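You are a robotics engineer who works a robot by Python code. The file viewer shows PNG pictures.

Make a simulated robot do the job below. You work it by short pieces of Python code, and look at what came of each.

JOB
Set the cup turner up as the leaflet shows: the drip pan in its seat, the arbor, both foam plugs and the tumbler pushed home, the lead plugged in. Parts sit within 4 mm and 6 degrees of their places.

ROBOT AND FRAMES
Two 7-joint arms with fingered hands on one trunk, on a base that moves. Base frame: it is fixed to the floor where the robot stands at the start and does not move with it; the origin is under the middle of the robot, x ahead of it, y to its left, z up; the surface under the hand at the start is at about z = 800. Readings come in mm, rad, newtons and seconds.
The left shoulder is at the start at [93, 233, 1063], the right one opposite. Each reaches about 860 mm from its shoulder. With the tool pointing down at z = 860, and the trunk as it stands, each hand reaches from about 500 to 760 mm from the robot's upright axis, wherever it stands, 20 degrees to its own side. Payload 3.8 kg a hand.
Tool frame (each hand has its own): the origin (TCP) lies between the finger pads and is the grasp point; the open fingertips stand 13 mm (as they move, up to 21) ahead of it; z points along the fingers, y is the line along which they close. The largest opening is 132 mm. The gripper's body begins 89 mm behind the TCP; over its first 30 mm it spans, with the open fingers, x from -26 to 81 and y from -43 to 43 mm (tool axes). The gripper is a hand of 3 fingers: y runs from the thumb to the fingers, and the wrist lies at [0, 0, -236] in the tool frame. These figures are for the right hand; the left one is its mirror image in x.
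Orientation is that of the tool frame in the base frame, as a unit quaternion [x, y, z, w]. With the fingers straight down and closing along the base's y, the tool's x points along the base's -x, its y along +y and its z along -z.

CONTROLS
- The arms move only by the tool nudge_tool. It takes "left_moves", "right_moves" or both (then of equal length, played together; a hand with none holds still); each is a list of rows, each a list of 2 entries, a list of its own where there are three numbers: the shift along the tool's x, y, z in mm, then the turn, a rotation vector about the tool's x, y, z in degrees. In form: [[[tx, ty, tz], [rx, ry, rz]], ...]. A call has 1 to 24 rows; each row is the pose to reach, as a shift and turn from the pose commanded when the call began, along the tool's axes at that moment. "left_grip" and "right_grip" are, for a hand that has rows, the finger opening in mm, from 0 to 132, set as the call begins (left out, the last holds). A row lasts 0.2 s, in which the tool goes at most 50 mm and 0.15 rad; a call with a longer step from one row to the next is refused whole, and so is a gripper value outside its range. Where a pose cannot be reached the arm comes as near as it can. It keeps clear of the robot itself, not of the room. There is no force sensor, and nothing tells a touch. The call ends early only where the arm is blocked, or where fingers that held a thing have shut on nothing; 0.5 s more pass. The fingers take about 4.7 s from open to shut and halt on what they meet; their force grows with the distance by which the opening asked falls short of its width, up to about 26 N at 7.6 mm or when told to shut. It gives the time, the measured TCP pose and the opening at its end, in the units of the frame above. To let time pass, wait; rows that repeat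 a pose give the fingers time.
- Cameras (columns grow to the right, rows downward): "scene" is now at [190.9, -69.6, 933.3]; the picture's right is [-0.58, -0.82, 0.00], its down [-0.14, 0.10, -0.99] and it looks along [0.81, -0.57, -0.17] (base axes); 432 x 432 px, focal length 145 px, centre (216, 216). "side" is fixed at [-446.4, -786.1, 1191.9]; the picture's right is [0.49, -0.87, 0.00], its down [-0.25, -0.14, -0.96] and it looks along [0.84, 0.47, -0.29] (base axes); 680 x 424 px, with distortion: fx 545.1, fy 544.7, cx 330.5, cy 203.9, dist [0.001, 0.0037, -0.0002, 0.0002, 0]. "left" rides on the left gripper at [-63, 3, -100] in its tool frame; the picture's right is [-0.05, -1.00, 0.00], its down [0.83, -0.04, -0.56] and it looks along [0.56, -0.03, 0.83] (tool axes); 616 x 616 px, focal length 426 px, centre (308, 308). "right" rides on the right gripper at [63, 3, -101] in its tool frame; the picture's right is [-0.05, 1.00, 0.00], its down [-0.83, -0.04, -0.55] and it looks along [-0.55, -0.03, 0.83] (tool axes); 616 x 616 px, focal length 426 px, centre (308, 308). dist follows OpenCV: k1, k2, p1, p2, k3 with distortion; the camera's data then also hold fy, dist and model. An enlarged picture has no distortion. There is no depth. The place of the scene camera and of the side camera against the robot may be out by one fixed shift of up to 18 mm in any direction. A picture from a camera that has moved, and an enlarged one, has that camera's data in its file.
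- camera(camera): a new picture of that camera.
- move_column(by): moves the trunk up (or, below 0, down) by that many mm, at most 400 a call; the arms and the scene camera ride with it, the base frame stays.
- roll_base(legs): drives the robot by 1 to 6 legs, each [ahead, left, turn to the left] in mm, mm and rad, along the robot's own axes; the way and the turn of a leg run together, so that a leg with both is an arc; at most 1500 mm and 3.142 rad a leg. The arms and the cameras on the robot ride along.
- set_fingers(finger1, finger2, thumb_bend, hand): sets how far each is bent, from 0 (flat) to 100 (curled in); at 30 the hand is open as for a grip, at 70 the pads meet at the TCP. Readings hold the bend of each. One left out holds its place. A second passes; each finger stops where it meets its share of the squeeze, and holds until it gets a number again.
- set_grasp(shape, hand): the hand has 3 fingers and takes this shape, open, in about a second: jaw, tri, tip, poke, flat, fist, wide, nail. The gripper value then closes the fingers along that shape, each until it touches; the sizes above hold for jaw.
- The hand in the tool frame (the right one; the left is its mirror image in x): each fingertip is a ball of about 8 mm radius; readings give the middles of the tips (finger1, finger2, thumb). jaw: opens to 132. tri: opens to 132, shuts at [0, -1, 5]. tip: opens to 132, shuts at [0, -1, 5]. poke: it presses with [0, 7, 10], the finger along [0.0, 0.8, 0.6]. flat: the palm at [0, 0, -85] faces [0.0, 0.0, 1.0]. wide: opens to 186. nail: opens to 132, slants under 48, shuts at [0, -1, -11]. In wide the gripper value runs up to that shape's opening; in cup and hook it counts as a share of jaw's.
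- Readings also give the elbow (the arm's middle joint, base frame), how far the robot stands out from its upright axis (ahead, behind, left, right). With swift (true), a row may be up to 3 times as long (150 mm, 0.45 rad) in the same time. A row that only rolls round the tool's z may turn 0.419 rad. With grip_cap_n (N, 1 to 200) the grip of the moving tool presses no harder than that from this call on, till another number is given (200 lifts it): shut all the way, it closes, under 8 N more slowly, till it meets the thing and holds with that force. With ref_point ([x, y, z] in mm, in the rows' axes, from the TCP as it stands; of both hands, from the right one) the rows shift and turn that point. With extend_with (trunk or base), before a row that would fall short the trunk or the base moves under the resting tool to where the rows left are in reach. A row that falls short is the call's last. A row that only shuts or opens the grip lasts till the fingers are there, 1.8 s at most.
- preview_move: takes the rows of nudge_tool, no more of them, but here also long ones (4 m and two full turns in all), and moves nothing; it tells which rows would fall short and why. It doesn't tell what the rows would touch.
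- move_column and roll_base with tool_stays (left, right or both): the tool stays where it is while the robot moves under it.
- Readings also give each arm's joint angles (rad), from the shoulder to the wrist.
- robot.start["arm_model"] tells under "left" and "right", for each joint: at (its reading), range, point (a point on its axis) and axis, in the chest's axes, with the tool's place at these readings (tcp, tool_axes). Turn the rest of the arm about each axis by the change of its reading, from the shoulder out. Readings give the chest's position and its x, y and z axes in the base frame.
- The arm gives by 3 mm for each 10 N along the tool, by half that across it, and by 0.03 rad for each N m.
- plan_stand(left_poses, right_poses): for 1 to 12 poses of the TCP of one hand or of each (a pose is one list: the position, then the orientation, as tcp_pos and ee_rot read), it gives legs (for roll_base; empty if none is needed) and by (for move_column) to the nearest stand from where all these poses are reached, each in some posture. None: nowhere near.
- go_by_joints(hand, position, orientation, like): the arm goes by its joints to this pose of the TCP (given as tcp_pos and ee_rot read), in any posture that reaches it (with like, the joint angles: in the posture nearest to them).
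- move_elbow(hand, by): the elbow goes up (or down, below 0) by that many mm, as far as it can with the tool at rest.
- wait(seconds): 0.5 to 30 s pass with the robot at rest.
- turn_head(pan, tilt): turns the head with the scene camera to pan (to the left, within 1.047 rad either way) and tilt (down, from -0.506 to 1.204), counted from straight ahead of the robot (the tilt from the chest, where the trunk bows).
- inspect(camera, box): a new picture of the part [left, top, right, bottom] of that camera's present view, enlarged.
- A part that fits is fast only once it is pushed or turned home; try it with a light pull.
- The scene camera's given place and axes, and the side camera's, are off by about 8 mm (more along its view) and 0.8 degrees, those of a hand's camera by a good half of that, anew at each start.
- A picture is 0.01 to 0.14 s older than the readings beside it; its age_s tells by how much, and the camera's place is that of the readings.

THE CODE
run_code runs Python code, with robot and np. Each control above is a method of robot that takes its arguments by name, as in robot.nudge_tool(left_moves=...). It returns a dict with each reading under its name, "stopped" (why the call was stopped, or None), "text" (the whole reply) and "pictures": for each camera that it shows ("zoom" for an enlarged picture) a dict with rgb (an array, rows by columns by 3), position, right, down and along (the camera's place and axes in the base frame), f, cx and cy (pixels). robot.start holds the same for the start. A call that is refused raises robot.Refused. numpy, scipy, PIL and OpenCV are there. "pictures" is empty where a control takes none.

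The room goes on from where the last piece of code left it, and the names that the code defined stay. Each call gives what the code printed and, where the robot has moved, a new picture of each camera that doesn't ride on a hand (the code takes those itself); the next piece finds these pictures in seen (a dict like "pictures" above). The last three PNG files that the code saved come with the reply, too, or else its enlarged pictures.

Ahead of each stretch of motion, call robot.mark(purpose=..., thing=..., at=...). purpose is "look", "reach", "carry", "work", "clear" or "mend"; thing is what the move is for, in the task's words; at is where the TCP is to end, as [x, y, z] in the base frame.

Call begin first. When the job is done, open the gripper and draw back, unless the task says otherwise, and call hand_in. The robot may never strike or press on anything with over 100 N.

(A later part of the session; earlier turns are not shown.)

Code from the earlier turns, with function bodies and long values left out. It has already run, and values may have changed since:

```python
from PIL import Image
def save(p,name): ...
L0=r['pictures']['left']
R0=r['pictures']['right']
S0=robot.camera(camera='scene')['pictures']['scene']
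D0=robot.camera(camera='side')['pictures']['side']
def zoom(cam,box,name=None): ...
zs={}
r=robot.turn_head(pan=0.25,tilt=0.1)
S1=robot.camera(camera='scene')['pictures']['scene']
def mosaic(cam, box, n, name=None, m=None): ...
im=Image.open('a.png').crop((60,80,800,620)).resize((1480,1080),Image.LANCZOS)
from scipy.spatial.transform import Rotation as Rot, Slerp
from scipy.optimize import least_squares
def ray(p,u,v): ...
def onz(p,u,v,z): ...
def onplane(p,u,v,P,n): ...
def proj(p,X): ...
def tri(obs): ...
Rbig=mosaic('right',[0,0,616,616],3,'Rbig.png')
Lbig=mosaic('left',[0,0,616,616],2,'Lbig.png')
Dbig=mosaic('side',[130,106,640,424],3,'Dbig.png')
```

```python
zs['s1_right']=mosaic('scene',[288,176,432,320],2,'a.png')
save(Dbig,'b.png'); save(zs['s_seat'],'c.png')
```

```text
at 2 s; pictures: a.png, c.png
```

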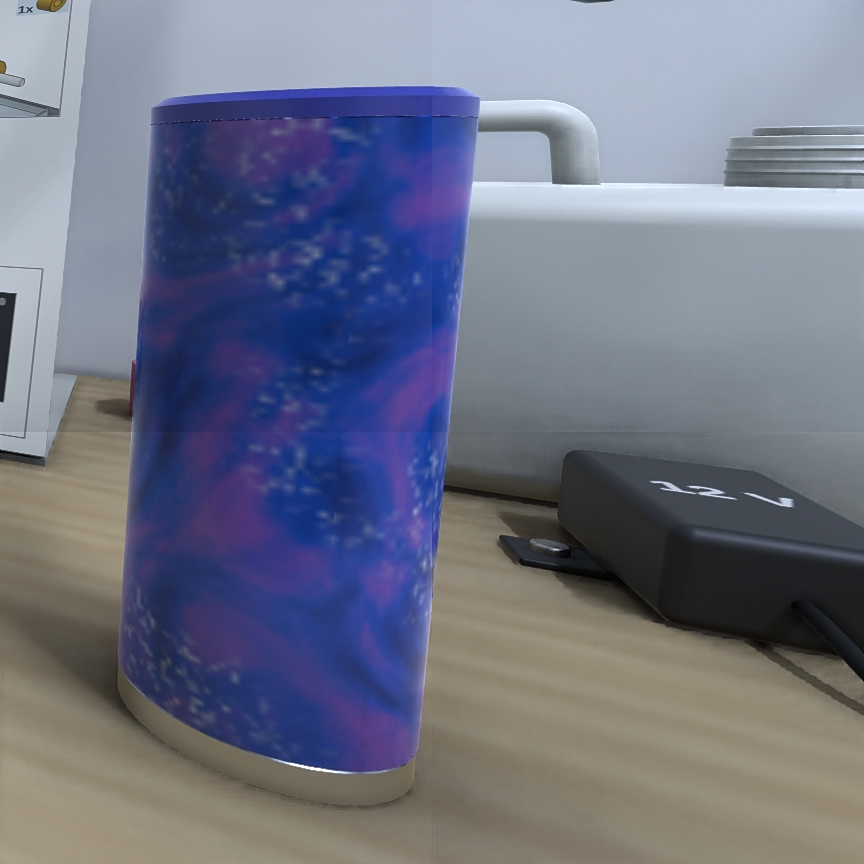

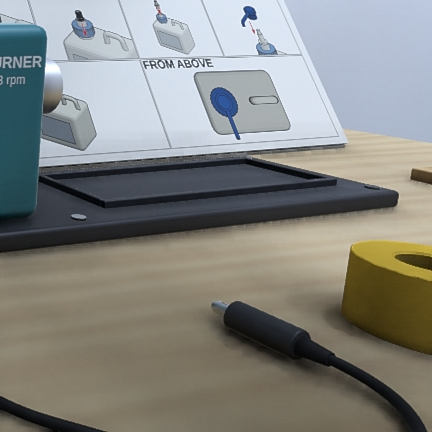

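View /workdir/runs/start0/Dbig.png

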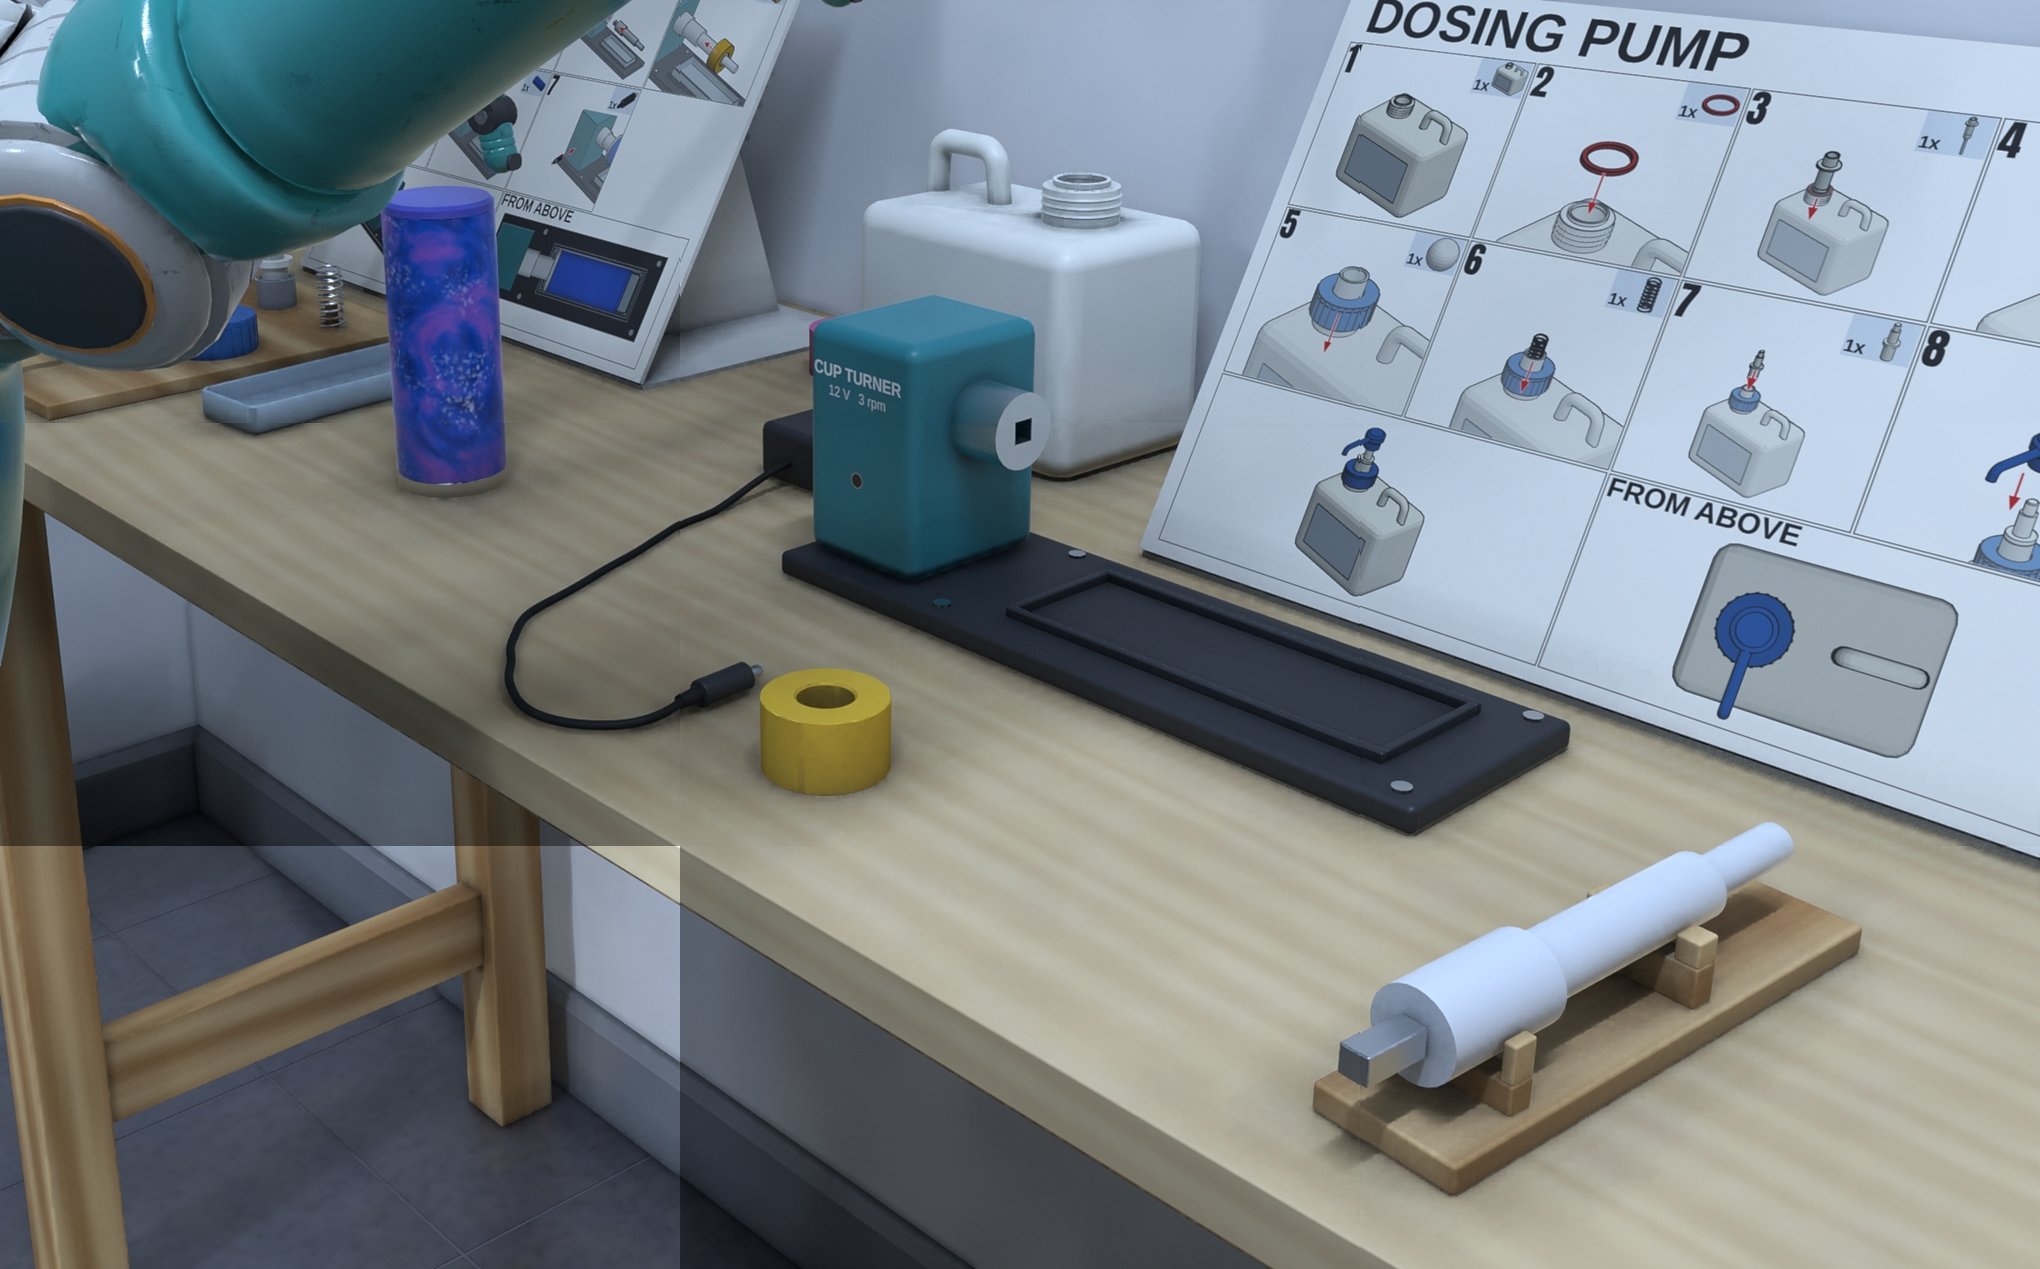

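```python
CAMS=['scene','side','left','right']
corr={c:np.zeros(6) for c in CAMS}; corr['shift']=np.zeros(3)
def tag(p,c): p['cam']=c; return p
for k,p in zs.items(): tag(p,{'s':'scene','d':'side','r':'right'}[k[0]])
for p,c in ((S0,'scene'),(S1,'scene'),(D0,'side'),(Dbig,'side'),(Rbig,'right'),(Lbig,'left'),(L0,'left'),(R0,'right')): tag(p,c)
def zoom(cam,box,name=None):
    r=robot.inspect(camera=cam,box=[int(round(b)) for b in box]); p=tag(r['pictures']['zoom'],cam)
    if name: save(p,name)
    return p
def pic(cam,name=None):
    p=tag(robot.camera(camera=cam)['pictures'][cam],cam)
    if name: save(p,name)
    return p
def C(p,cr=None):
    cr=cr or corr; c=cr[p['cam']]
    M=np.stack([p['right'],p['down'],p['along']],1)
    pos=p['position']+M@c[:3]
    if p['cam'] in('scene','side'): pos=pos+cr['shift']
    M=M@Rot.from_rotvec(c[3:]).as_matrix()
    e=cr.get(p.get('vid'))
    if e is not None:
        pos=pos+e[:3]; M=Rot.from_rotvec(e[3:]).as_matrix()@M
    q=dict(p); q.update(position=pos,right=M[:,0],down=M[:,1],along=M[:,2]); return q
Z=zs
OBS={
'jack':[(Rbig,852,761),(Z['s_motor'],257.5,271),(Dbig,856.5,480.5)],
'scFL':[(Rbig,680,646),(Z['s_motor'],379,360.5),(Dbig,941.5,602)],
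'scFR':[(Dbig,1401.5,786),(Z['s_yellow'],222,70.5)],
'scBL':[(Dbig,1076.5,553)],'scBR':[(Dbig,1533,715)],
'yel':[(Rbig,504,114),(Z['s_yellow'],300,166.5),(Dbig,826,695)],
'tip':[(Rbig,789,329),(Z['s_yellow'],24,220),(Dbig,761,669)],
'seatFL':[(Rbig,585,657),(Dbig,1007,609),(Z['s_seat'],105,201)],
'seatBL':[(Rbig,556,833),(Dbig,1109,570)],
'seatFR':[(Dbig,1385,753),(Z['s_seat'],337,178)],
'seatBR':[(Dbig,1480,705),(Z['s_seat'],248,157)],
'dlBL':[(Rbig,584,975),(Dbig,1158,539)],
'dlML':[(Rbig,514,1202),(Dbig,1224,374)],
'dlarrow':[(Rbig,340,1236),(Dbig,1326,352)],
'dlBM':[(Dbig,1538,664),(Z['s_seat'],169,147.5)],
'dlMM':[(Dbig,1606,474),(Z['s_seat'],140,60)],
'jug':[(Rbig,876,1552),(Dbig,1082,179)],
'clBR':[(Rbig,1598,1245),(Dbig,631,332),(Z['s1_leafbig'],662,546)],
'clTR':[(Rbig,1608.5,1361.5),(Dbig,659,264),(Z['s1_leafbig'],673.5,457.5)],
'clBL':[(Dbig,520,297),(Z['s1_leafbig'],423.5,514)],
'clTL':[(Dbig,545,232),(Z['s1_leafbig'],440.5,438.5)],
'clC':[(Rbig,1558,1188),(Dbig,640,370),(Z['s1_leafbig'],697,593)],
'psL':[(Rbig,1194,1074),(Z['s1_right'],550,544),(Z['s_tumbler'],375,247)],
'psR':[(Rbig,1015,1031)],
'cable':[(Rbig,1153,975),(Z['s1_right'],797,605),(Dbig,790,466)],
'panNR':[(Lbig,210,212),(Z['s1_leafbig'],347,727),(Dbig,252,409)],
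'panNL':[(Lbig,16,157),(Z['s1_leafbig'],199,691),(Dbig,205,391)],
'tumb':[(Lbig,785,453),(Dbig,440,196)],
}
SAMEZ=[['scFL','scFR','scBL','scBR'],['seatFL','seatBL','seatFR','seatBR'],['dlBL','dlBM'],['psL','psR'],['panNR','panNL'],['clBR','clBL'],['clTR','clTL']]
ZPRI=[('psL',804,3)]
def bundle(verbose=True,sp=0.4,sr=0.0015):
    names=list(OBS); vids=sorted({o[0]['vid'] for n in names for o in OBS[n] if 'vid' in o[0]})
    X0=[]
    for n in names:
        ob=[(C(p),u,v) for p,u,v in OBS[n]]
        X0.append(tri(ob)[0] if len(ob)>1 else onz(*ob[0],812))
    nv=27+6*len(vids)
    x0=np.r_[np.concatenate([corr[c] for c in CAMS]),corr['shift'],np.zeros(6*len(vids)),np.ravel(X0)]
    def un(x):
        cr={c:x[6*i:6*i+6] for i,c in enumerate(CAMS)}; cr['shift']=x[24:27]
        for i,v in enumerate(vids): cr[v]=x[27+6*i:33+6*i]
        return cr,dict(zip(names,x[nv:].reshape(-1,3)))
    def f(x,det=False):
        cr,P=un(x); res=[]; cache={}; d={}
        for n in names:
            for p,u,v in OBS[n]:
                if id(p) not in cache: cache[id(p)]=C(p,cr)
                e=(proj(cache[id(p)],P[n])-[u,v]); res+=list(e/1.2); d.setdefault(n,[]).append((p['cam'][:2],round(float(np.linalg.norm(e)),1)))
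        if det: return d
        for c in CAMS:
            s=1 if c in('scene','side') else .55
            res+=list(cr[c][:3]/(np.array([4,4,7])*s))+list(cr[c][3:]/(0.009*s))
        res+=list(cr['shift']/8)
        for v in vids: res+=list(cr[v][:3]/sp)+list(cr[v][3:]/sr)
        for g in SAMEZ:
            res+=[(P[n][2]-P[g[0]][2])/0.2 for n in g[1:]]
        for n,z,s in ZPRI: res.append((P[n][2]-z)/s)
        for fn in EXTRA: res+=list(fn(cr,P))
        return np.array(res)
    s=least_squares(f,x0,loss='soft_l1',f_scale=2,x_scale='jac')
    cr,P=un(s.x); corr.update({k:v.copy() for k,v in cr.items()})
    if verbose:
        for c in CAMS: print(c,corr[c][:3],np.degrees(corr[c][3:]))
        print('shift',corr['shift'],'cost',s.cost)
        for v in vids: print(v,corr[v][:3],np.degrees(corr[v][3:]))
        d=f(s.x,True)
        for n in names:
            if verbose is True or n in verbose: print(n,np.round(T(P[n]),1),d[n])
    return P
EXTRA=[]
TH=np.radians(-20.2)
RT=Rot.from_euler('z',TH).as_matrix()
def T(X): return np.array(X,float)@RT
def W(X): return np.array(X,float)@RT.T
P=bundle()
```

```text
scene [-9.914 -0.859 -6.288] [ 0.523 -0.473  0.064]
side [-0.372  0.83   3.578] [-0.141  0.254  0.246]
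left [-0.881 -0.313 -3.092] [-0.037 -0.169  0.01 ]
right [-0.503 -0.588 -0.491] [ 0.092 -0.371 -0.148]
shift [-1.827 -6.142 -2.806] cost 25.353449679830767
jack [ 502.7 -189.5  854. ] [('ri', 0.6), ('sc', 0.4), ('si', 0.8)]
scFL [ 500.8 -248.9  811.7] [('ri', 0.9), ('sc', 0.2), ('si', 1.3)]
scFR [ 504.  -488.7  811.7] [('si', 0.8), ('sc', 0.4)]
scBL [ 592.5 -246.9  811.7] [('si', 0.0)]
scBR [ 595.  -488.2  811.7] [('si', 0.0)]
yel [ 371.5 -315.2  828.5] [('ri', 0.4), ('sc', 0.5), ('si', 0.5)]
tip [ 402.2 -238.5  804.5] [('ri', 0.2), ('sc', 0.6), ('si', 0.9)]
seatFL [ 512.3 -277.2  814.9] [('ri', 0.9), ('si', 1.6), ('sc', 0.8)]
seatBL [ 579.6 -277.   814.9] [('ri', 1.7), ('si', 2.8)]
seatFR [ 516.1 -472.8  814.9] [('si', 0.5), ('sc', 0.5)]
seatBR [ 581.2 -472.6  814.9] [('si', 0.1), ('sc', 0.6)]
dlBL [ 639.6 -258.5  810.4] [('ri', 1.0), ('si', 1.2)]
dlML [ 683.2 -258.8  886.1] [('ri', 0.4), ('si', 0.6)]
dlarrow [ 694.5 -309.1  905.7] [('ri', 0.1), ('si', 0.2)]
dlBM [ 644.6 -460.7  810.3] [('si', 0.5), ('sc', 0.4)]
dlMM [ 685.7 -460.1  885.4] [('si', 0.0), ('sc', 0.1)]
jug [ 740.6 -110.6  953.2] [('ri', 0.4), ('si', 0.7)]
clBR [638.3 167.7 827.5] [('ri', 0.6), ('si', 1.8), ('sc', 0.4)]
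clTR [661.4 167.5 868.4] [('ri', 0.8), ('si', 1.3), ('sc', 0.3)]
clBL [637.7 292.2 827.5] [('si', 0.3), ('sc', 0.5)]
clTL [659.7 291.8 868.4] [('si', 0.2), ('sc', 0.1)]
clC [629.  150.3 809.3] [('ri', 1.3), ('si', 2.4), ('sc', 0.2)]
psL [620.7 -18.3 803.6] [('ri', 0.9), ('sc', 0.6), ('sc', 0.6)]
psR [621.8 -93.7 803.6] [('ri', 0.0)]
cable [575.9 -55.8 811.4] [('ri', 0.7), ('sc', 0.9), ('si', 1.3)]
panNR [404.  217.8 815. ] [('le', 1.4), ('sc', 0.2), ('si', 3.2)]
panNL [397.8 270.3 815.1] [('le', 1.0), ('sc', 0.9), ('si', 1.6)]
tumb [447.4  75.3 955.7] [('le', 0.1), ('si', 0.5)]
at 2 s; pictures: none, as the robot has not moved
```

```python
p=C(Z['s1_leafbig'])
for uv in [(199,691),(347,727),(488,573),(380,559)]: print('pan',T(onz(p,*uv,815)))
print('pan bottom',T(onz(p,347,780,799)),T(onz(p,196,741,799)))
p=C(Lbig)
for uv in [(247,0),(233,190),(217,0),(206,195),(226,0),(217,200),(0,60),(6,135),(30,165),(195,216)]: print('panL',uv,T(onz(p,*uv,815)))
print('board',T(onz(C(Z['s1_leafbig']),322,558,808)),T(onz(C(Dbig),48,408,808)))
p=C(Rbig)
print('yellow',[np.round(T(onz(p,*uv,828.5)),1) for uv in [(399,95),(610,135),(525,233),(458,105),(553,122)]])
print('pink',[np.round(T(onz(p,*uv,828.5)),1) for uv in [(1301,1370),(1244,1378),(1358,1362),(1284,1372),(1318,1368)]],T(onz(p,1295,1281,799)))
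print('jug',[np.round(T(onz(p,*uv,800)),1) for uv in [(1195,1212),(825,1128)]],[np.round(T(onz(p,*uv,930)),1) for uv in [(1243,1455),(815,1370),(740,1535)]])
print('leaflet foot',[np.round(T(onz(p,*uv,800)),1) for uv in [(1533,1163),(1326,1433)]])
p=C(Dbig)
print('arbor',T(onz(p,1354,1067,838)),T(onz(p,1778,840,838)))
print('cradle',[np.round(T(onz(p,*uv,799)),1) for uv in [(1314,1112),(1453,1195),(1861,951)]])
print('base',[np.round(T(onz(p,*uv,799)),1) for uv in [(783,572),(1411,834),(1570,746)]])
print('socket',T(onplane(C(Z['d_chuck']),396,233,W([546,0,0]),W([1,0,0]))))
n=np.cross(P['dlML']-P['dlBL'],P['dlBM']-P['dlBL']); n/=np.linalg.norm(n)
for uv in [(470,102),(651,323),(679,122)]: print('dosing leaflet',T(onplane(C(D0),*uv,P['dlBL'],n)))
n=np.cross(P['clTR']-P['clBR'],P['clBL']-P['clBR']); n/=np.linalg.norm(n)
for uv in [(768,97),(186,168),(718,612)]: print('cup leaflet',T(onplane(C(Z['s1_leafbig']),*uv,P['clBR'],n)))
AM=robot.start['arm_model']
def fk(hand,q,full=False):
    m=AM[hand]; R=np.eye(3); t=np.zeros(3); pts=[];axs=[]
    for i in range(7):
        a=np.array(m['axis'][i]); a=a/np.linalg.norm(a); pt=np.array(m['point'][i])
        pts.append(R@pt+t); axs.append(R@a)
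        Ri=Rot.from_rotvec(a*(q[i]-m['at'][i])).as_matrix()
        t=t+R@(pt-Ri@pt); R=R@Ri
    tcp=R@np.array(m['tcp'])+t; Rt=R@np.array(m['tool_axes']).T
    return (tcp,Rt,np.array(pts),np.array(axs)) if full else (tcp,Rt)
st=robot.start
def chest(s): return np.array(s['chest position']),np.array(s['chest axes']).T
for h in('left','right'):
    cp,cR=chest(st); t,R,pts,_=fk(h,st[h+'_joint angles'],True); print(cp+cR@t,(cR@R).round(3)); print(cp+pts@cR.T)
```

```text
pan [398.461 270.815 815.   ]
pan [403.87  217.776 815.   ]
pan [585.75 236.46 815.  ]
pan [578.27 290.86 815.  ]
pan bottom [402.34  216.798 799.   ] [395.447 269.887 799.   ]
panL (247, 0) [459.925 216.021 815.   ]
panL (233, 190) [412.975 212.231 815.   ]
panL (217, 0) [456.867 223.231 815.   ]
panL (206, 195) [408.568 219.258 815.   ]
panL (226, 0) [457.784 221.068 815.   ]
panL (217, 200) [408.47  216.111 815.   ]
panL (0, 60) [420.603 275.139 815.   ]
panL (6, 135) [402.23  273.236 815.   ]
panL (30, 165) [396.848 266.737 815.   ]
panL (195, 216) [401.564 221.439 815.   ]
board [584.503 328.745 808.   ] [322.907 320.256 808.   ]
yellow [array([ 375.2, -340.2,  828.5]), array([ 368.3, -289.7,  828.5]), array([ 396. , -307. ,  828.5]), array([ 373.1, -326.2,  828.5]), array([ 369.7, -303.5,  828.5])]
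pink [array([748.3,  85.9, 828.5]), array([761.3,  63.9, 828.5]), array([735.6, 107.6, 828.5]), array([751.9,  79.2, 828.5]), array([744.8,  92.5, 828.5])] [724.409  78.716 799.   ]
jug [array([696.1,  16.3, 800. ]), array([ 696.9, -151.3,  800. ])] [array([682.1,   4.4, 930. ]), array([ 682.4, -148.8,  930. ]), array([ 783.4, -151.6,  930. ])]
leaflet foot [array([625.8, 141.2, 800. ]), array([821.8, 143.7, 800. ])]
arbor [ 306.5   -605.162  838.   ] [ 517.999 -621.42   838.   ]
cradle [array([ 329.2, -578.4,  799. ]), array([ 326.8, -626.7,  799. ]), array([ 538.6, -644.7,  799. ])]
base [array([ 492.1, -148.2,  799. ]), array([ 495.3, -499.7,  799. ]), array([ 605.3, -499.7,  799. ])]
socket [ 546.    -252.472  884.022]
dosing leaflet [ 786.773 -247.907 1066.602]
dosing leaflet [ 645.512 -673.168  802.93 ]
dosing leaflet [ 795.357 -618.344 1065.74 ]
cup leaflet [ 773.144  142.533 1066.126]
cup leaflet [ 771.829  570.165 1067.123]
cup leaflet [624.655 140.764 803.122]
[435.165 -58.528 987.991] [[-1.     0.    -0.001]
 [-0.     1.     0.001]
 [ 0.001  0.001 -1.   ]]
[[  63.046  173.6   1045.1  ]
 [  92.473  233.101 1063.876]
 [ 188.21   237.415 1077.116]
 [ 411.355  219.713 1118.156]
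 [ 438.905  131.204 1154.928]
 [ 435.395  -58.899 1224.326]
 [ 435.354  -58.836 1169.281]]
[ 300.967 -320.714 1100.293] [[-1.     0.     0.003]
 [ 0.     1.     0.   ]
 [-0.003  0.    -1.   ]]
[[  63.046 -174.2   1045.1  ]
 [  82.509 -240.399 1044.83 ]
 [  82.751 -325.173 1091.231]
 [ 104.096 -512.996 1218.119]
 [ 173.463 -463.964 1270.38 ]
 [ 300.095 -320.717 1336.605]
 [ 300.311 -320.716 1281.599]]
at 2 s; pictures: none, as the robot has not moved
```

```python
from scipy.interpolate import CubicSpline, PchipInterpolator
def state():
    global st
    r=robot.camera(camera='scene')
    if 'left_tcp_pos' in r: st=r
    return st
def upd(r):
    global st
    if 'left_tcp_pos' in r: st=r
    if r.get('stopped'): print('STOPPED:',r['stopped'])
    return r
def pose(h,s=None):
    s=s or st
    return T(s[h+'_tcp_pos']),RT.T@Rot.from_quat(s[h+'_ee_rot']).as_matrix()
def Rz(d): return Rot.from_euler('z',d,degrees=True).as_matrix()
def Rx(d): return Rot.from_euler('x',d,degrees=True).as_matrix()
def Ry(d): return Rot.from_euler('y',d,degrees=True).as_matrix()
DOWN=np.diag([-1.,1,-1])
def down(yaw): return Rz(yaw)@DOWN
def ang(A,B): return np.linalg.norm(Rot.from_matrix(A.T@B).as_rotvec())
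def path(way,step=35,rstep=0.11,n=None,ease=True):
    ps=np.array([w[0] for w in way],float); Rs=[w[1] for w in way]
    d=[max(np.linalg.norm(ps[i+1]-ps[i])/step,ang(Rs[i],Rs[i+1])/rstep,1e-3) for i in range(len(ps)-1)]
    s=np.r_[0,np.cumsum(d)]
    cs=PchipInterpolator(s,ps); sl=Slerp(s,Rot.from_matrix(Rs))
    n=n or int(np.ceil(s[-1]+(1.5 if ease and s[-1]>1.5 else 0)))
    w=np.ones(n)
    if ease and n>=4: w[0]=.5;w[-1]=.35;w[-2]=.75
    ss=np.clip(np.cumsum(w)/w.sum()*s[-1],0,s[-1])
    return [(cs(t),sl(t).as_matrix()) for t in ss]
def rows(p0,R0,pl):
    return [[(R0.T@(p-p0)).round(3).tolist(),np.degrees(Rot.from_matrix(R0.T@R).as_rotvec()).round(3).tolist()] for p,R in pl]
def show(h):
    p,R=pose(h); print(h,'tcp',p.round(1),'x',R[:,0],'z',R[:,2],'w',st[h+'_gripper_width'],'\n  tips',np.array(st[h+'_fingertips']).tolist(),'q',np.array(st[h+'_joint angles']),'elbow',T(st[h+'_elbow']).round(0),'t',st['clock'])
def go(h,way,grip=None,prev=False,step=35,rstep=0.11,n=None,ease=True,**kw):
    p0,R0=pose(h); pl=path([(p0,R0)]+list(way),step,rstep,n,ease)
    if prev:
        k=int(np.ceil(len(pl)/24)); sub=pl[::-1][::k][::-1]
        print(len(pl),'rows;',robot.preview_move(**{h+'_moves':rows(p0,R0,sub)})['text']); return pl
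    while pl:
        a={h+'_moves':rows(p0,R0,pl[:24])}
        if grip is not None: a[h+'_grip']=grip
        r=upd(robot.nudge_tool(**a,**kw))
        if r.get('stopped'): break
        p0,R0=pl[:24][-1]; pl=pl[24:]
    show(h); return r
st=r if 'left_tcp_pos' in r else robot.start
print(r['text']); print(repr(st['left_ee_rot']),repr(st['left_tcp_pos']))
show('left')
panyaw=6.1
pl=go('left',[((445,150,1005),down(16)),((490,254,915),down(panyaw))],prev=True)
```

```text
clock: 1.6
left_tcp_pos: [434.7, -57.4, 987.5]
left_ee_rot: [0.0, 1.0, 0.0, 0.0]
left_gripper_width: 132.1
left_shape: jaw
left_bend: [30.0, 30.0, 30.0]
left_fingertips: [[-11.8, 74.4, 5.1], [11.3, 74.2, 5.0], [-0.5, -75.0, 4.2]]
left_joint angles: [2.176, 0.52, -0.976, 1.583, -1.419, 1.922, 0.019]
left_elbow: [413.8, 220.2, 1116.0]
right_tcp_pos: [300.3, -320.7, 1099.1]
right_ee_rot: [0.0, 1.0, 0.0, 0.0]
right_gripper_width: 131.8
right_shape: jaw
right_bend: [30.0, 30.0, 30.0]
right_fingertips: [[12.7, 73.5, 5.2], [-12.3, 73.9, 5.1], [0.1, -74.5, 3.3]]
right_joint angles: [1.007, 2.145, 0.243, 2.051, -0.719, 1.902, 2.417]
right_elbow: [103.8, -514.1, 1217.7]
trunk travel left (down, up): [-355.0, 127.0]
robot x, y, heading: [0.9, -0.2, 0.005]
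stands out: [523.0, 280.0, 305.0, 591.0]
chest position: [45.5, -0.3, 1054.7]
chest axes: [[0.8773, 0.0, -0.48], [0.0, 1.0, 0.0], [0.48, 0.0, 0.8773]]
head pan, tilt: [0.248, 0.101]
[0.0, 1.0, 0.0, 0.0] [434.7, -57.4, 987.5]
left tcp [427.8  96.2 987.5] x [-0.938 -0.345  0.   ] z [ 0.  0. -1.] w 132.1 
  tips [[-11.8, 74.4, 5.1], [11.3, 74.2, 5.0], [-0.5, -75.0, 4.2]] q [ 2.176  0.52  -0.976  1.583 -1.419  1.922  0.019] elbow [ 312.  350. 1116.] t 1.6
8 rows; every row is in reach
left fingertips at the last pose, as now bent (base frame): [[578.0, 137.0, 910.0], [555.0, 143.0, 910.0], [530.0, -4.0, 911.0]]
at 2 s; pictures: scene, side
```

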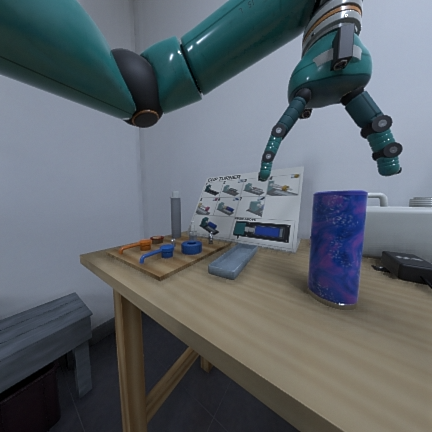

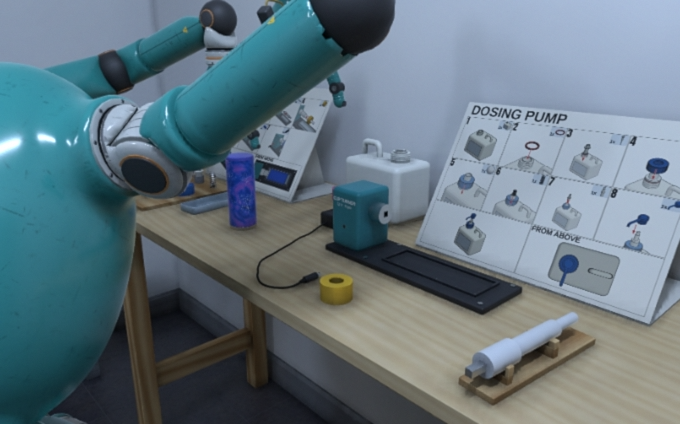

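```python
def mark(purpose,thing,at): robot.mark(purpose=purpose,thing=thing,at=[round(float(a),1) for a in W(at)])
mark('reach','drip pan',(491,254,823))
r=go('left',[((440,130,1003),down(17)),((468,205,995),down(10)),((490,254,910),down(panyaw))],grip=88)
L1=mosaic('left',[0,0,616,616],2,'a.png'); L1['vid']='L1'
Z['s1_b']=mosaic('scene',[160,150,304,294],2,'b.png')
```

```text
left tcp [490.6 254.6 908.5] x [-0.994 -0.108  0.006] z [-0.005 -0.003 -1.   ] w 86.1 
  tips [[-11.8, 51.2, 6.2], [11.8, 51.2, 5.8], [0.0, -52.1, 4.9]] q [ 2.103  0.846 -1.253  1.506 -1.428  1.679 -0.675] elbow [ 259.  441. 1110.] t 3.5
at 4 s; pictures: scene, side, a.png, b.png
```

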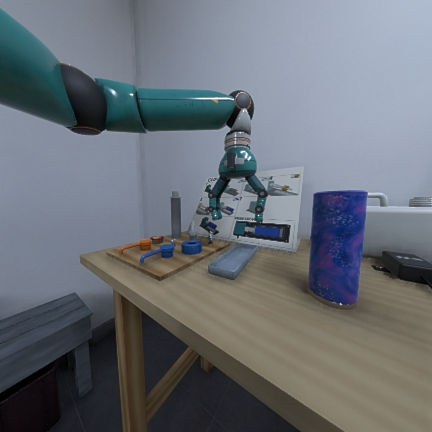

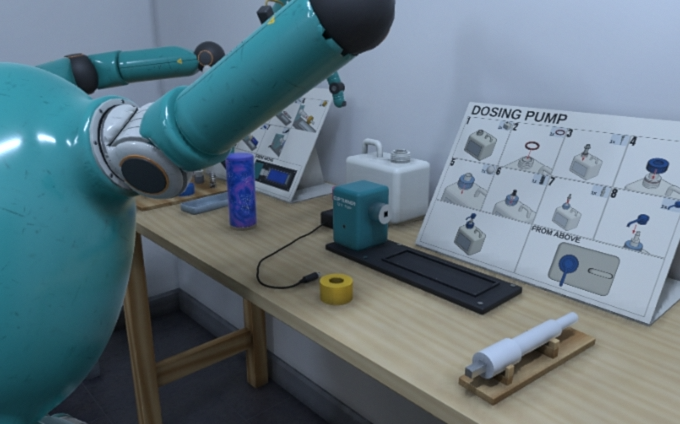

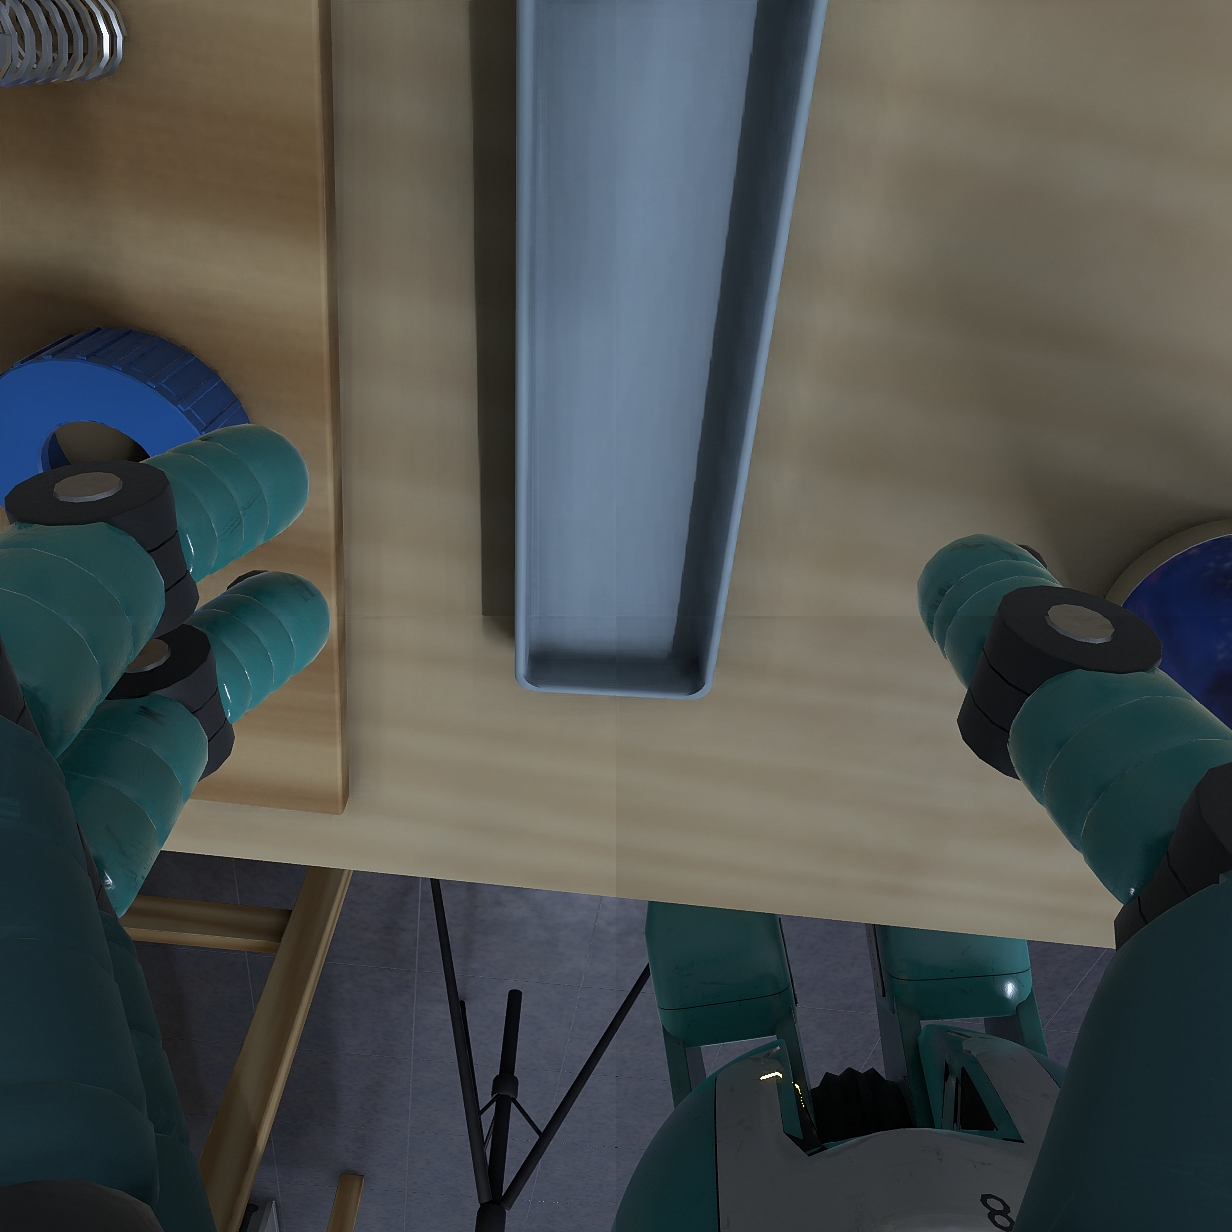

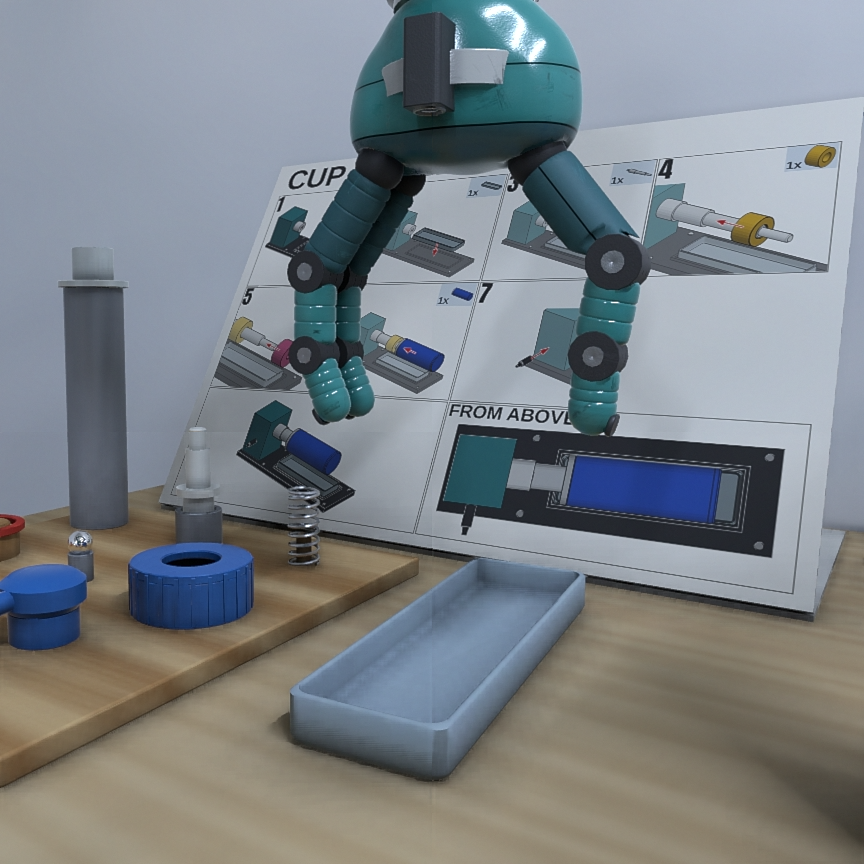

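```python
KNOWN={}
def tipsW(h,s=None):
    p,R=pose(h,s); return [W(p+R@np.array(t)) for t in (s or st)[h+'_fingertips']]
tw=tipsW('left')
print(proj(C(L1),np.array(tw)),proj(C(Z['s1_b']),np.array(tw)))
OBS['l1f1']=[(L1,252,479),(Z['s1_b'],357,399)];OBS['l1f2']=[(L1,283,618),(Z['s1_b'],330,402)];OBS['l1th']=[(L1,972,588),(Z['s1_b'],592,412)]
KNOWN.update(l1f1=tw[0],l1f2=tw[1],l1th=tw[2])
EXTRA[:]=[lambda cr,P:np.concatenate([(P[k]-v)/0.8 for k,v in KNOWN.items()])]
OBS['panNR']=[(Lbig,203,205),(L1,700,690),(Z['s1_b'],441,724)]
OBS['panNL']=[(Lbig,20,152),(L1,526,684),(Z['s1_b'],299,690)]
OBS['board']=[(L1,343,811),(Dbig,48,408)]
P=bundle(['panNR','panNL','board','l1f1','l1f2','l1th','scFL','psL','tumb'])
z=P['panNR'][2]; p=C(L1)
e=[T(onz(p,*uv,z)) for uv in [(518,0),(516,670),(827,0),(712,680),(540,693),(690,698)]]
print(np.array(e))
print('yaw',np.degrees(np.arctan2(*(e[0]-e[1])[[1,0]])),np.degrees(np.arctan2(*(e[2]-e[3])[[1,0]])))
pt,Rt=pose('left'); print('tool',(np.array(e)-pt)@Rt)
print('far',(np.array([T(onz(C(Z['s1_b']),*uv,z)) for uv in [(482,559),(580,570)]])-pt)@Rt)
print('table edge',T(onz(p,163,851,800)),T(onz(p,1114,947,800)),T(onz(C(Lbig),140,503,800)),T(onz(C(Lbig),1095,828,800)),T(onz(C(Rbig),1332,0,800)),T(onz(C(Rbig),1848,200,800)))
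```

```text
[[272.042 484.582]
 [297.228 623.276]
 [970.299 592.519]] [[365.079 402.759]
 [339.699 406.434]
 [597.407 413.833]]
scene [-7.553 -1.448 -7.738] [ 0.522 -0.154  0.159]
side [-2.168  2.362  1.298] [-0.102  0.295  0.27 ]
left [-0.343  0.738  0.201] [ 0.132  0.098 -0.373]
right [ 0.859 -0.902  1.693] [ 0.201 -0.452 -0.109]
shift [ 2.807 -3.848 -4.995] cost 28.962594703063893
L1 [ 0.12   0.057 -0.082] [-0.012 -0.049  0.012]
scFL [ 500.2 -248.   810.5] [('ri', 0.8), ('sc', 0.3), ('si', 1.2)]
psL [619.4 -18.6 803.1] [('ri', 0.5), ('sc', 0.5), ('sc', 0.7)]
panNR [404.2 216.2 816.7] [('le', 1.2), ('le', 1.1), ('sc', 1.3)]
panNL [397.9 265.5 816.7] [('le', 0.7), ('le', 1.9), ('sc', 1.3)]
tumb [446.3  73.9 954.5] [('le', 0.2), ('si', 0.6)]
l1f1 [496.4 307.  902.7] [('le', 0.3), ('sc', 0.4)]
l1f2 [473.4 304.  902.7] [('le', 0.8), ('sc', 2.8)]
l1th [496.5 202.7 903.3] [('le', 0.1), ('sc', 0.3)]
board [323.9 321.7 806.4] [('le', 0.0), ('si', 0.0)]
[[557.369 284.944 816.659]
 [402.22  269.469 816.659]
 [566.855 228.73  816.659]
 [408.086 213.319 816.659]
 [394.975 261.702 816.659]
 [400.48  218.145 816.659]]
yaw 5.695909584971488 5.5443627602425485
tool [[-70.202  23.26   91.378]
 [ 85.707  24.609  92.265]
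 [-73.571 -33.649  91.514]
 [ 85.931 -31.846  92.419]
 [ 93.748  17.669  92.33 ]
 [ 92.973 -26.228  92.444]]
far [[-86.131  18.628  91.3  ]
 [-89.855 -29.336  91.409]]
table edge [284.502 388.647 800.   ] [289.807  18.385 800.   ] [286.802 228.425 800.   ] [ 290.382 -215.967  800.   ] [ 288.754 -125.27   800.   ] [287.638  27.291 800.   ]
at 4 s; pictures: none, as the robot has not moved
```

```python
r=go('left',[((489.5,250.3,850),down(5.6)),((489.5,250.3,817.5),down(5.6))],grip=74,step=25)
L2=pic('left','a.png'); L2['vid']='L2'
Z['s1_c']=zoom('scene',[200,215,272,287],'b.png')
print(proj(C(Z['s1_c']),np.array(tipsW('left'))))
```

```text
left tcp [489.8 249.2 818.6] x [-0.995 -0.098 -0.005] z [ 0.005  0.005 -1.   ] w 73.9 
  tips [[-12.0, 44.7, 4.7], [12.0, 44.1, 4.4], [0.3, -46.1, 5.0]] q [ 1.963  0.815 -1.314  1.557 -1.555  1.538 -0.649] elbow [ 265.  446. 1064.] t 5.1
[[140.819 209.945]
 [116.813 226.256]
 [342.494 258.462]]
at 5 s; pictures: scene, side, a.png, b.png
```

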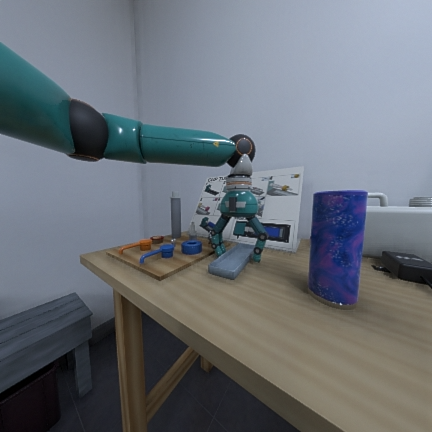

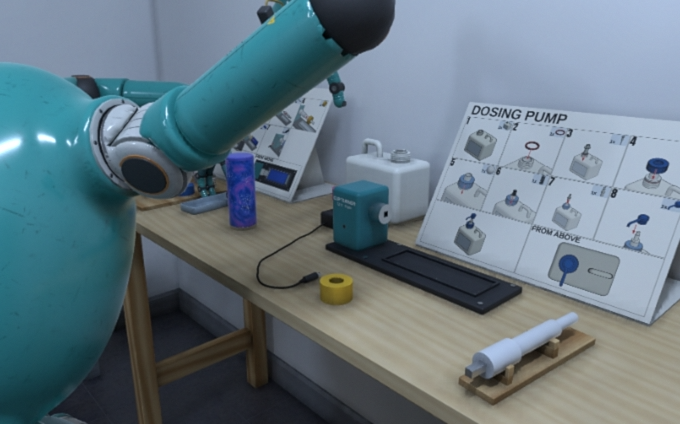

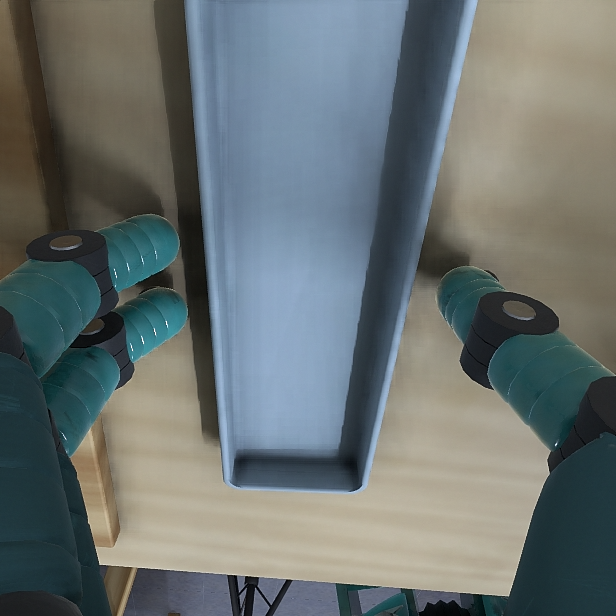

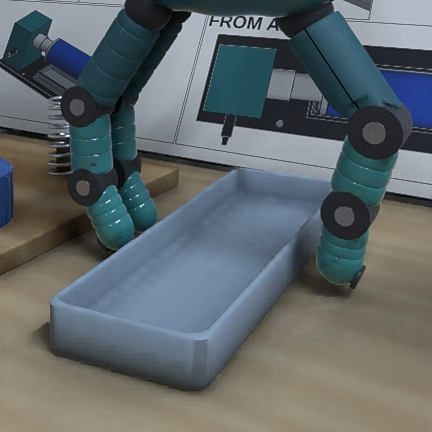

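```python
OBS['panNR'].append((L2,361,488)); OBS['panNL'].append((L2,231,485)); OBS['board'].append((L2,114,546))
P=bundle(['panNR','panNL','board','scFL','psL','tumb'])
z=P['panNR'][2]; p=C(L2)
e=[T(onz(p,*uv,z)) for uv in [(185,0),(223,475),(477,0),(368,483),(238,490),(355,492)]]
pt,Rt=pose('left'); print('tool',(np.array(e)-pt)@Rt)
p=C(Z['s1_c']); n=W(Rz(5.6)@[1,0,0]); P0=W(e[4])
print([T(onplane(p,*uv,P0,n)) for uv in [(120,320),(120,374)]])
```

```text
scene [-7.428 -1.516 -7.96 ] [ 0.524 -0.177  0.152]
side [-2.809  2.238  2.912] [-0.099  0.293  0.273]
left [-0.545  0.768  0.618] [ 0.22   0.095 -0.333]
right [ 1.325 -0.763  2.338] [ 0.196 -0.436 -0.103]
shift [ 3.521 -3.815 -5.127] cost 33.50696502100926
L1 [ 0.087 -0.093  0.084] [-0.014 -0.016  0.039]
L2 [ 0.012  0.192 -0.215] [-0.007 -0.035 -0.031]
scFL [ 500.2 -247.2  810.7] [('ri', 0.8), ('sc', 0.2), ('si', 1.3)]
psL [619.3 -18.1 803.3] [('ri', 0.5), ('sc', 0.4), ('sc', 0.7)]
panNR [404.5 216.1 816.8] [('le', 1.5), ('le', 1.0), ('sc', 1.3), ('le', 2.8)]
panNL [398.2 265.6 816.8] [('le', 1.2), ('le', 1.5), ('sc', 1.5), ('le', 1.3)]
tumb [446.3  74.2 954.5] [('le', 0.3), ('si', 0.9)]
board [324.4 321.5 806.7] [('le', 0.7), ('si', 0.3), ('le', 1.0)]
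tool [[-66.23   28.629   2.343]
 [ 83.271  28.601   1.529]
 [-69.62  -28.232   2.092]
 [ 84.574 -28.07    1.254]
 [ 92.563  23.088   1.452]
 [ 90.771 -23.685   1.241]]
[array([397.578, 240.885, 816.899]), array([397.578, 240.893, 799.361])]
at 5 s; pictures: none, as the robot has not moved
```

```python
def rel(h,lst,grip=None,**kw):
    # lst: shifts (table frame) and optional rotvec deg (table frame), from the commanded pose
    p,R=pose(h); rr=[]
    for it in lst:
        if len(it)==2: d,w=it
        else: d,w=it,(0,0,0)
        rr.append([(R.T@np.array(d,float)).round(3).tolist(),(R.T@np.array(w,float)).round(3).tolist()])
    a={h+'_moves':rr}
    if grip is not None: a[h+'_grip']=grip
    r=upd(robot.nudge_tool(**a,**kw)); show(h); return r
r=rel('left',[(0,0.3,-2.3)]*5,grip=0,grip_cap_n=16)
print(r['text'][:200])
mark('carry','drip pan',(548,-374,829))
if st['left_gripper_width']>45:
    r=go('left',[((489.5,250,900),down(5.6))],step=25)
L3=pic('left','a.png'); L3['vid']='L3'
Z['s1_d']=zoom('scene',[190,175,290,275],'b.png')
```

```text
left tcp [490.4 249.4 815.7] x [-0.995 -0.098 -0.005] z [ 0.005  0.005 -1.   ] w 52.2 
  tips [[-11.8, 34.1, 4.5], [11.8, 33.8, 5.1], [-0.2, -35.3, 3.8]] q [ 1.96   0.815 -1.316  1.557 -1.559  1.534 -0.649] elbow [ 264.  445. 1067.] t 6.6
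clock: 6.6
left_tcp_pos: [546.3, 64.7, 815.7]
left_ee_rot: [0.127, 0.992, 0.002, 0.003]
left_gripper_width: 52.2
left_shape: jaw
left_bend: [54.0, 54.0, 54.0]
left_fingertips: [[-11.8, 34.1, 4.5], [11
STOPPED: stopped in row 5 (left hand): the held thing left the tool; the commanded pose is now the measured one
left tcp [487.5 251.  901.8] x [-0.995 -0.098  0.002] z [-0.002 -0.002 -1.   ] w 27.2 
  tips [[-11.5, 15.6, 3.3], [11.5, 15.8, 3.4], [-0.4, -13.9, -0.2]] q [ 2.079  0.843 -1.241  1.529 -1.449  1.672 -0.667] elbow [ 262.  444. 1101.] t 8.1
at 9 s; pictures: scene, side, a.png, b.png
```

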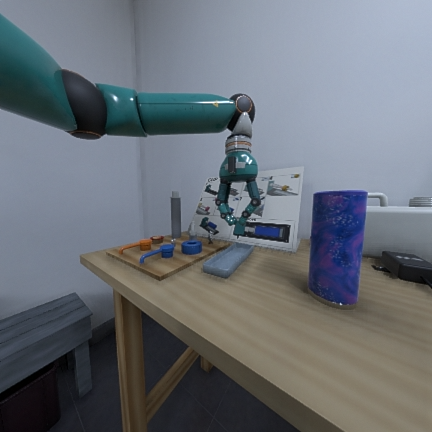

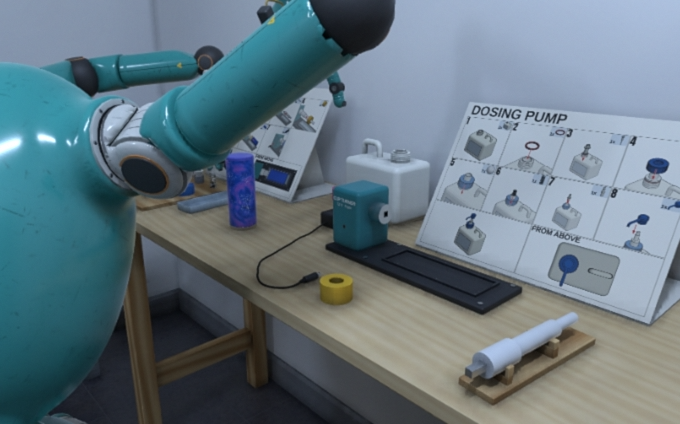

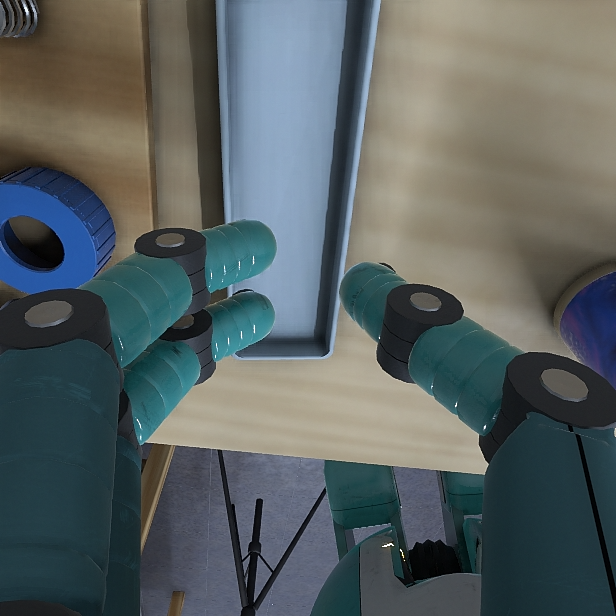

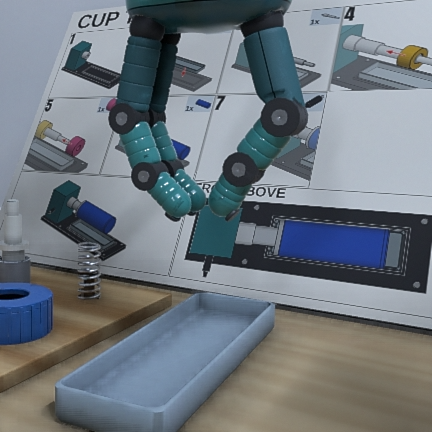

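```python
L4=mosaic('left',[0,0,616,616],2,'a.png'); L4['vid']='L4'
r=robot.preview_move(left_moves=[[[0,0,0],[0,0,0]]]); print(r['text'])
z=P['panNR'][2]; p=C(L3)
e=[T(onz(p,*uv,z)) for uv in [(216,0),(222,215),(381,0),(332,350),(245,358),(322,359)]]
print(np.array(e)); print('yaw',np.degrees(np.arctan2(*(e[0]-e[1])[[1,0]])),np.degrees(np.arctan2(*(e[2]-e[3])[[1,0]])))
print('board edge',T(onz(p,148,0,806.7)),T(onz(p,157,225,806.7)),'cap',T(onz(p,92,245,826)),T(onz(p,116,235,807)))
```

```text
every row is in reach
left fingertips at the last pose, as now bent (base frame): [[560.0, 74.0, 895.0], [537.0, 80.0, 895.0], [543.0, 56.0, 897.0]]
[[553.856 294.684 816.753]
 [474.402 289.027 816.753]
 [562.881 237.299 816.753]
 [404.618 224.872 816.753]
 [391.227 272.369 816.753]
 [397.3   229.246 816.753]]
yaw 4.0719888512235505 4.4895244170504816
board edge [550.055 321.441 806.7  ] [460.145 321.557 806.7  ] cap [454.87  344.937 826.   ] [451.803 341.631 807.   ]
at 9 s; pictures: scene, side, a.png
```

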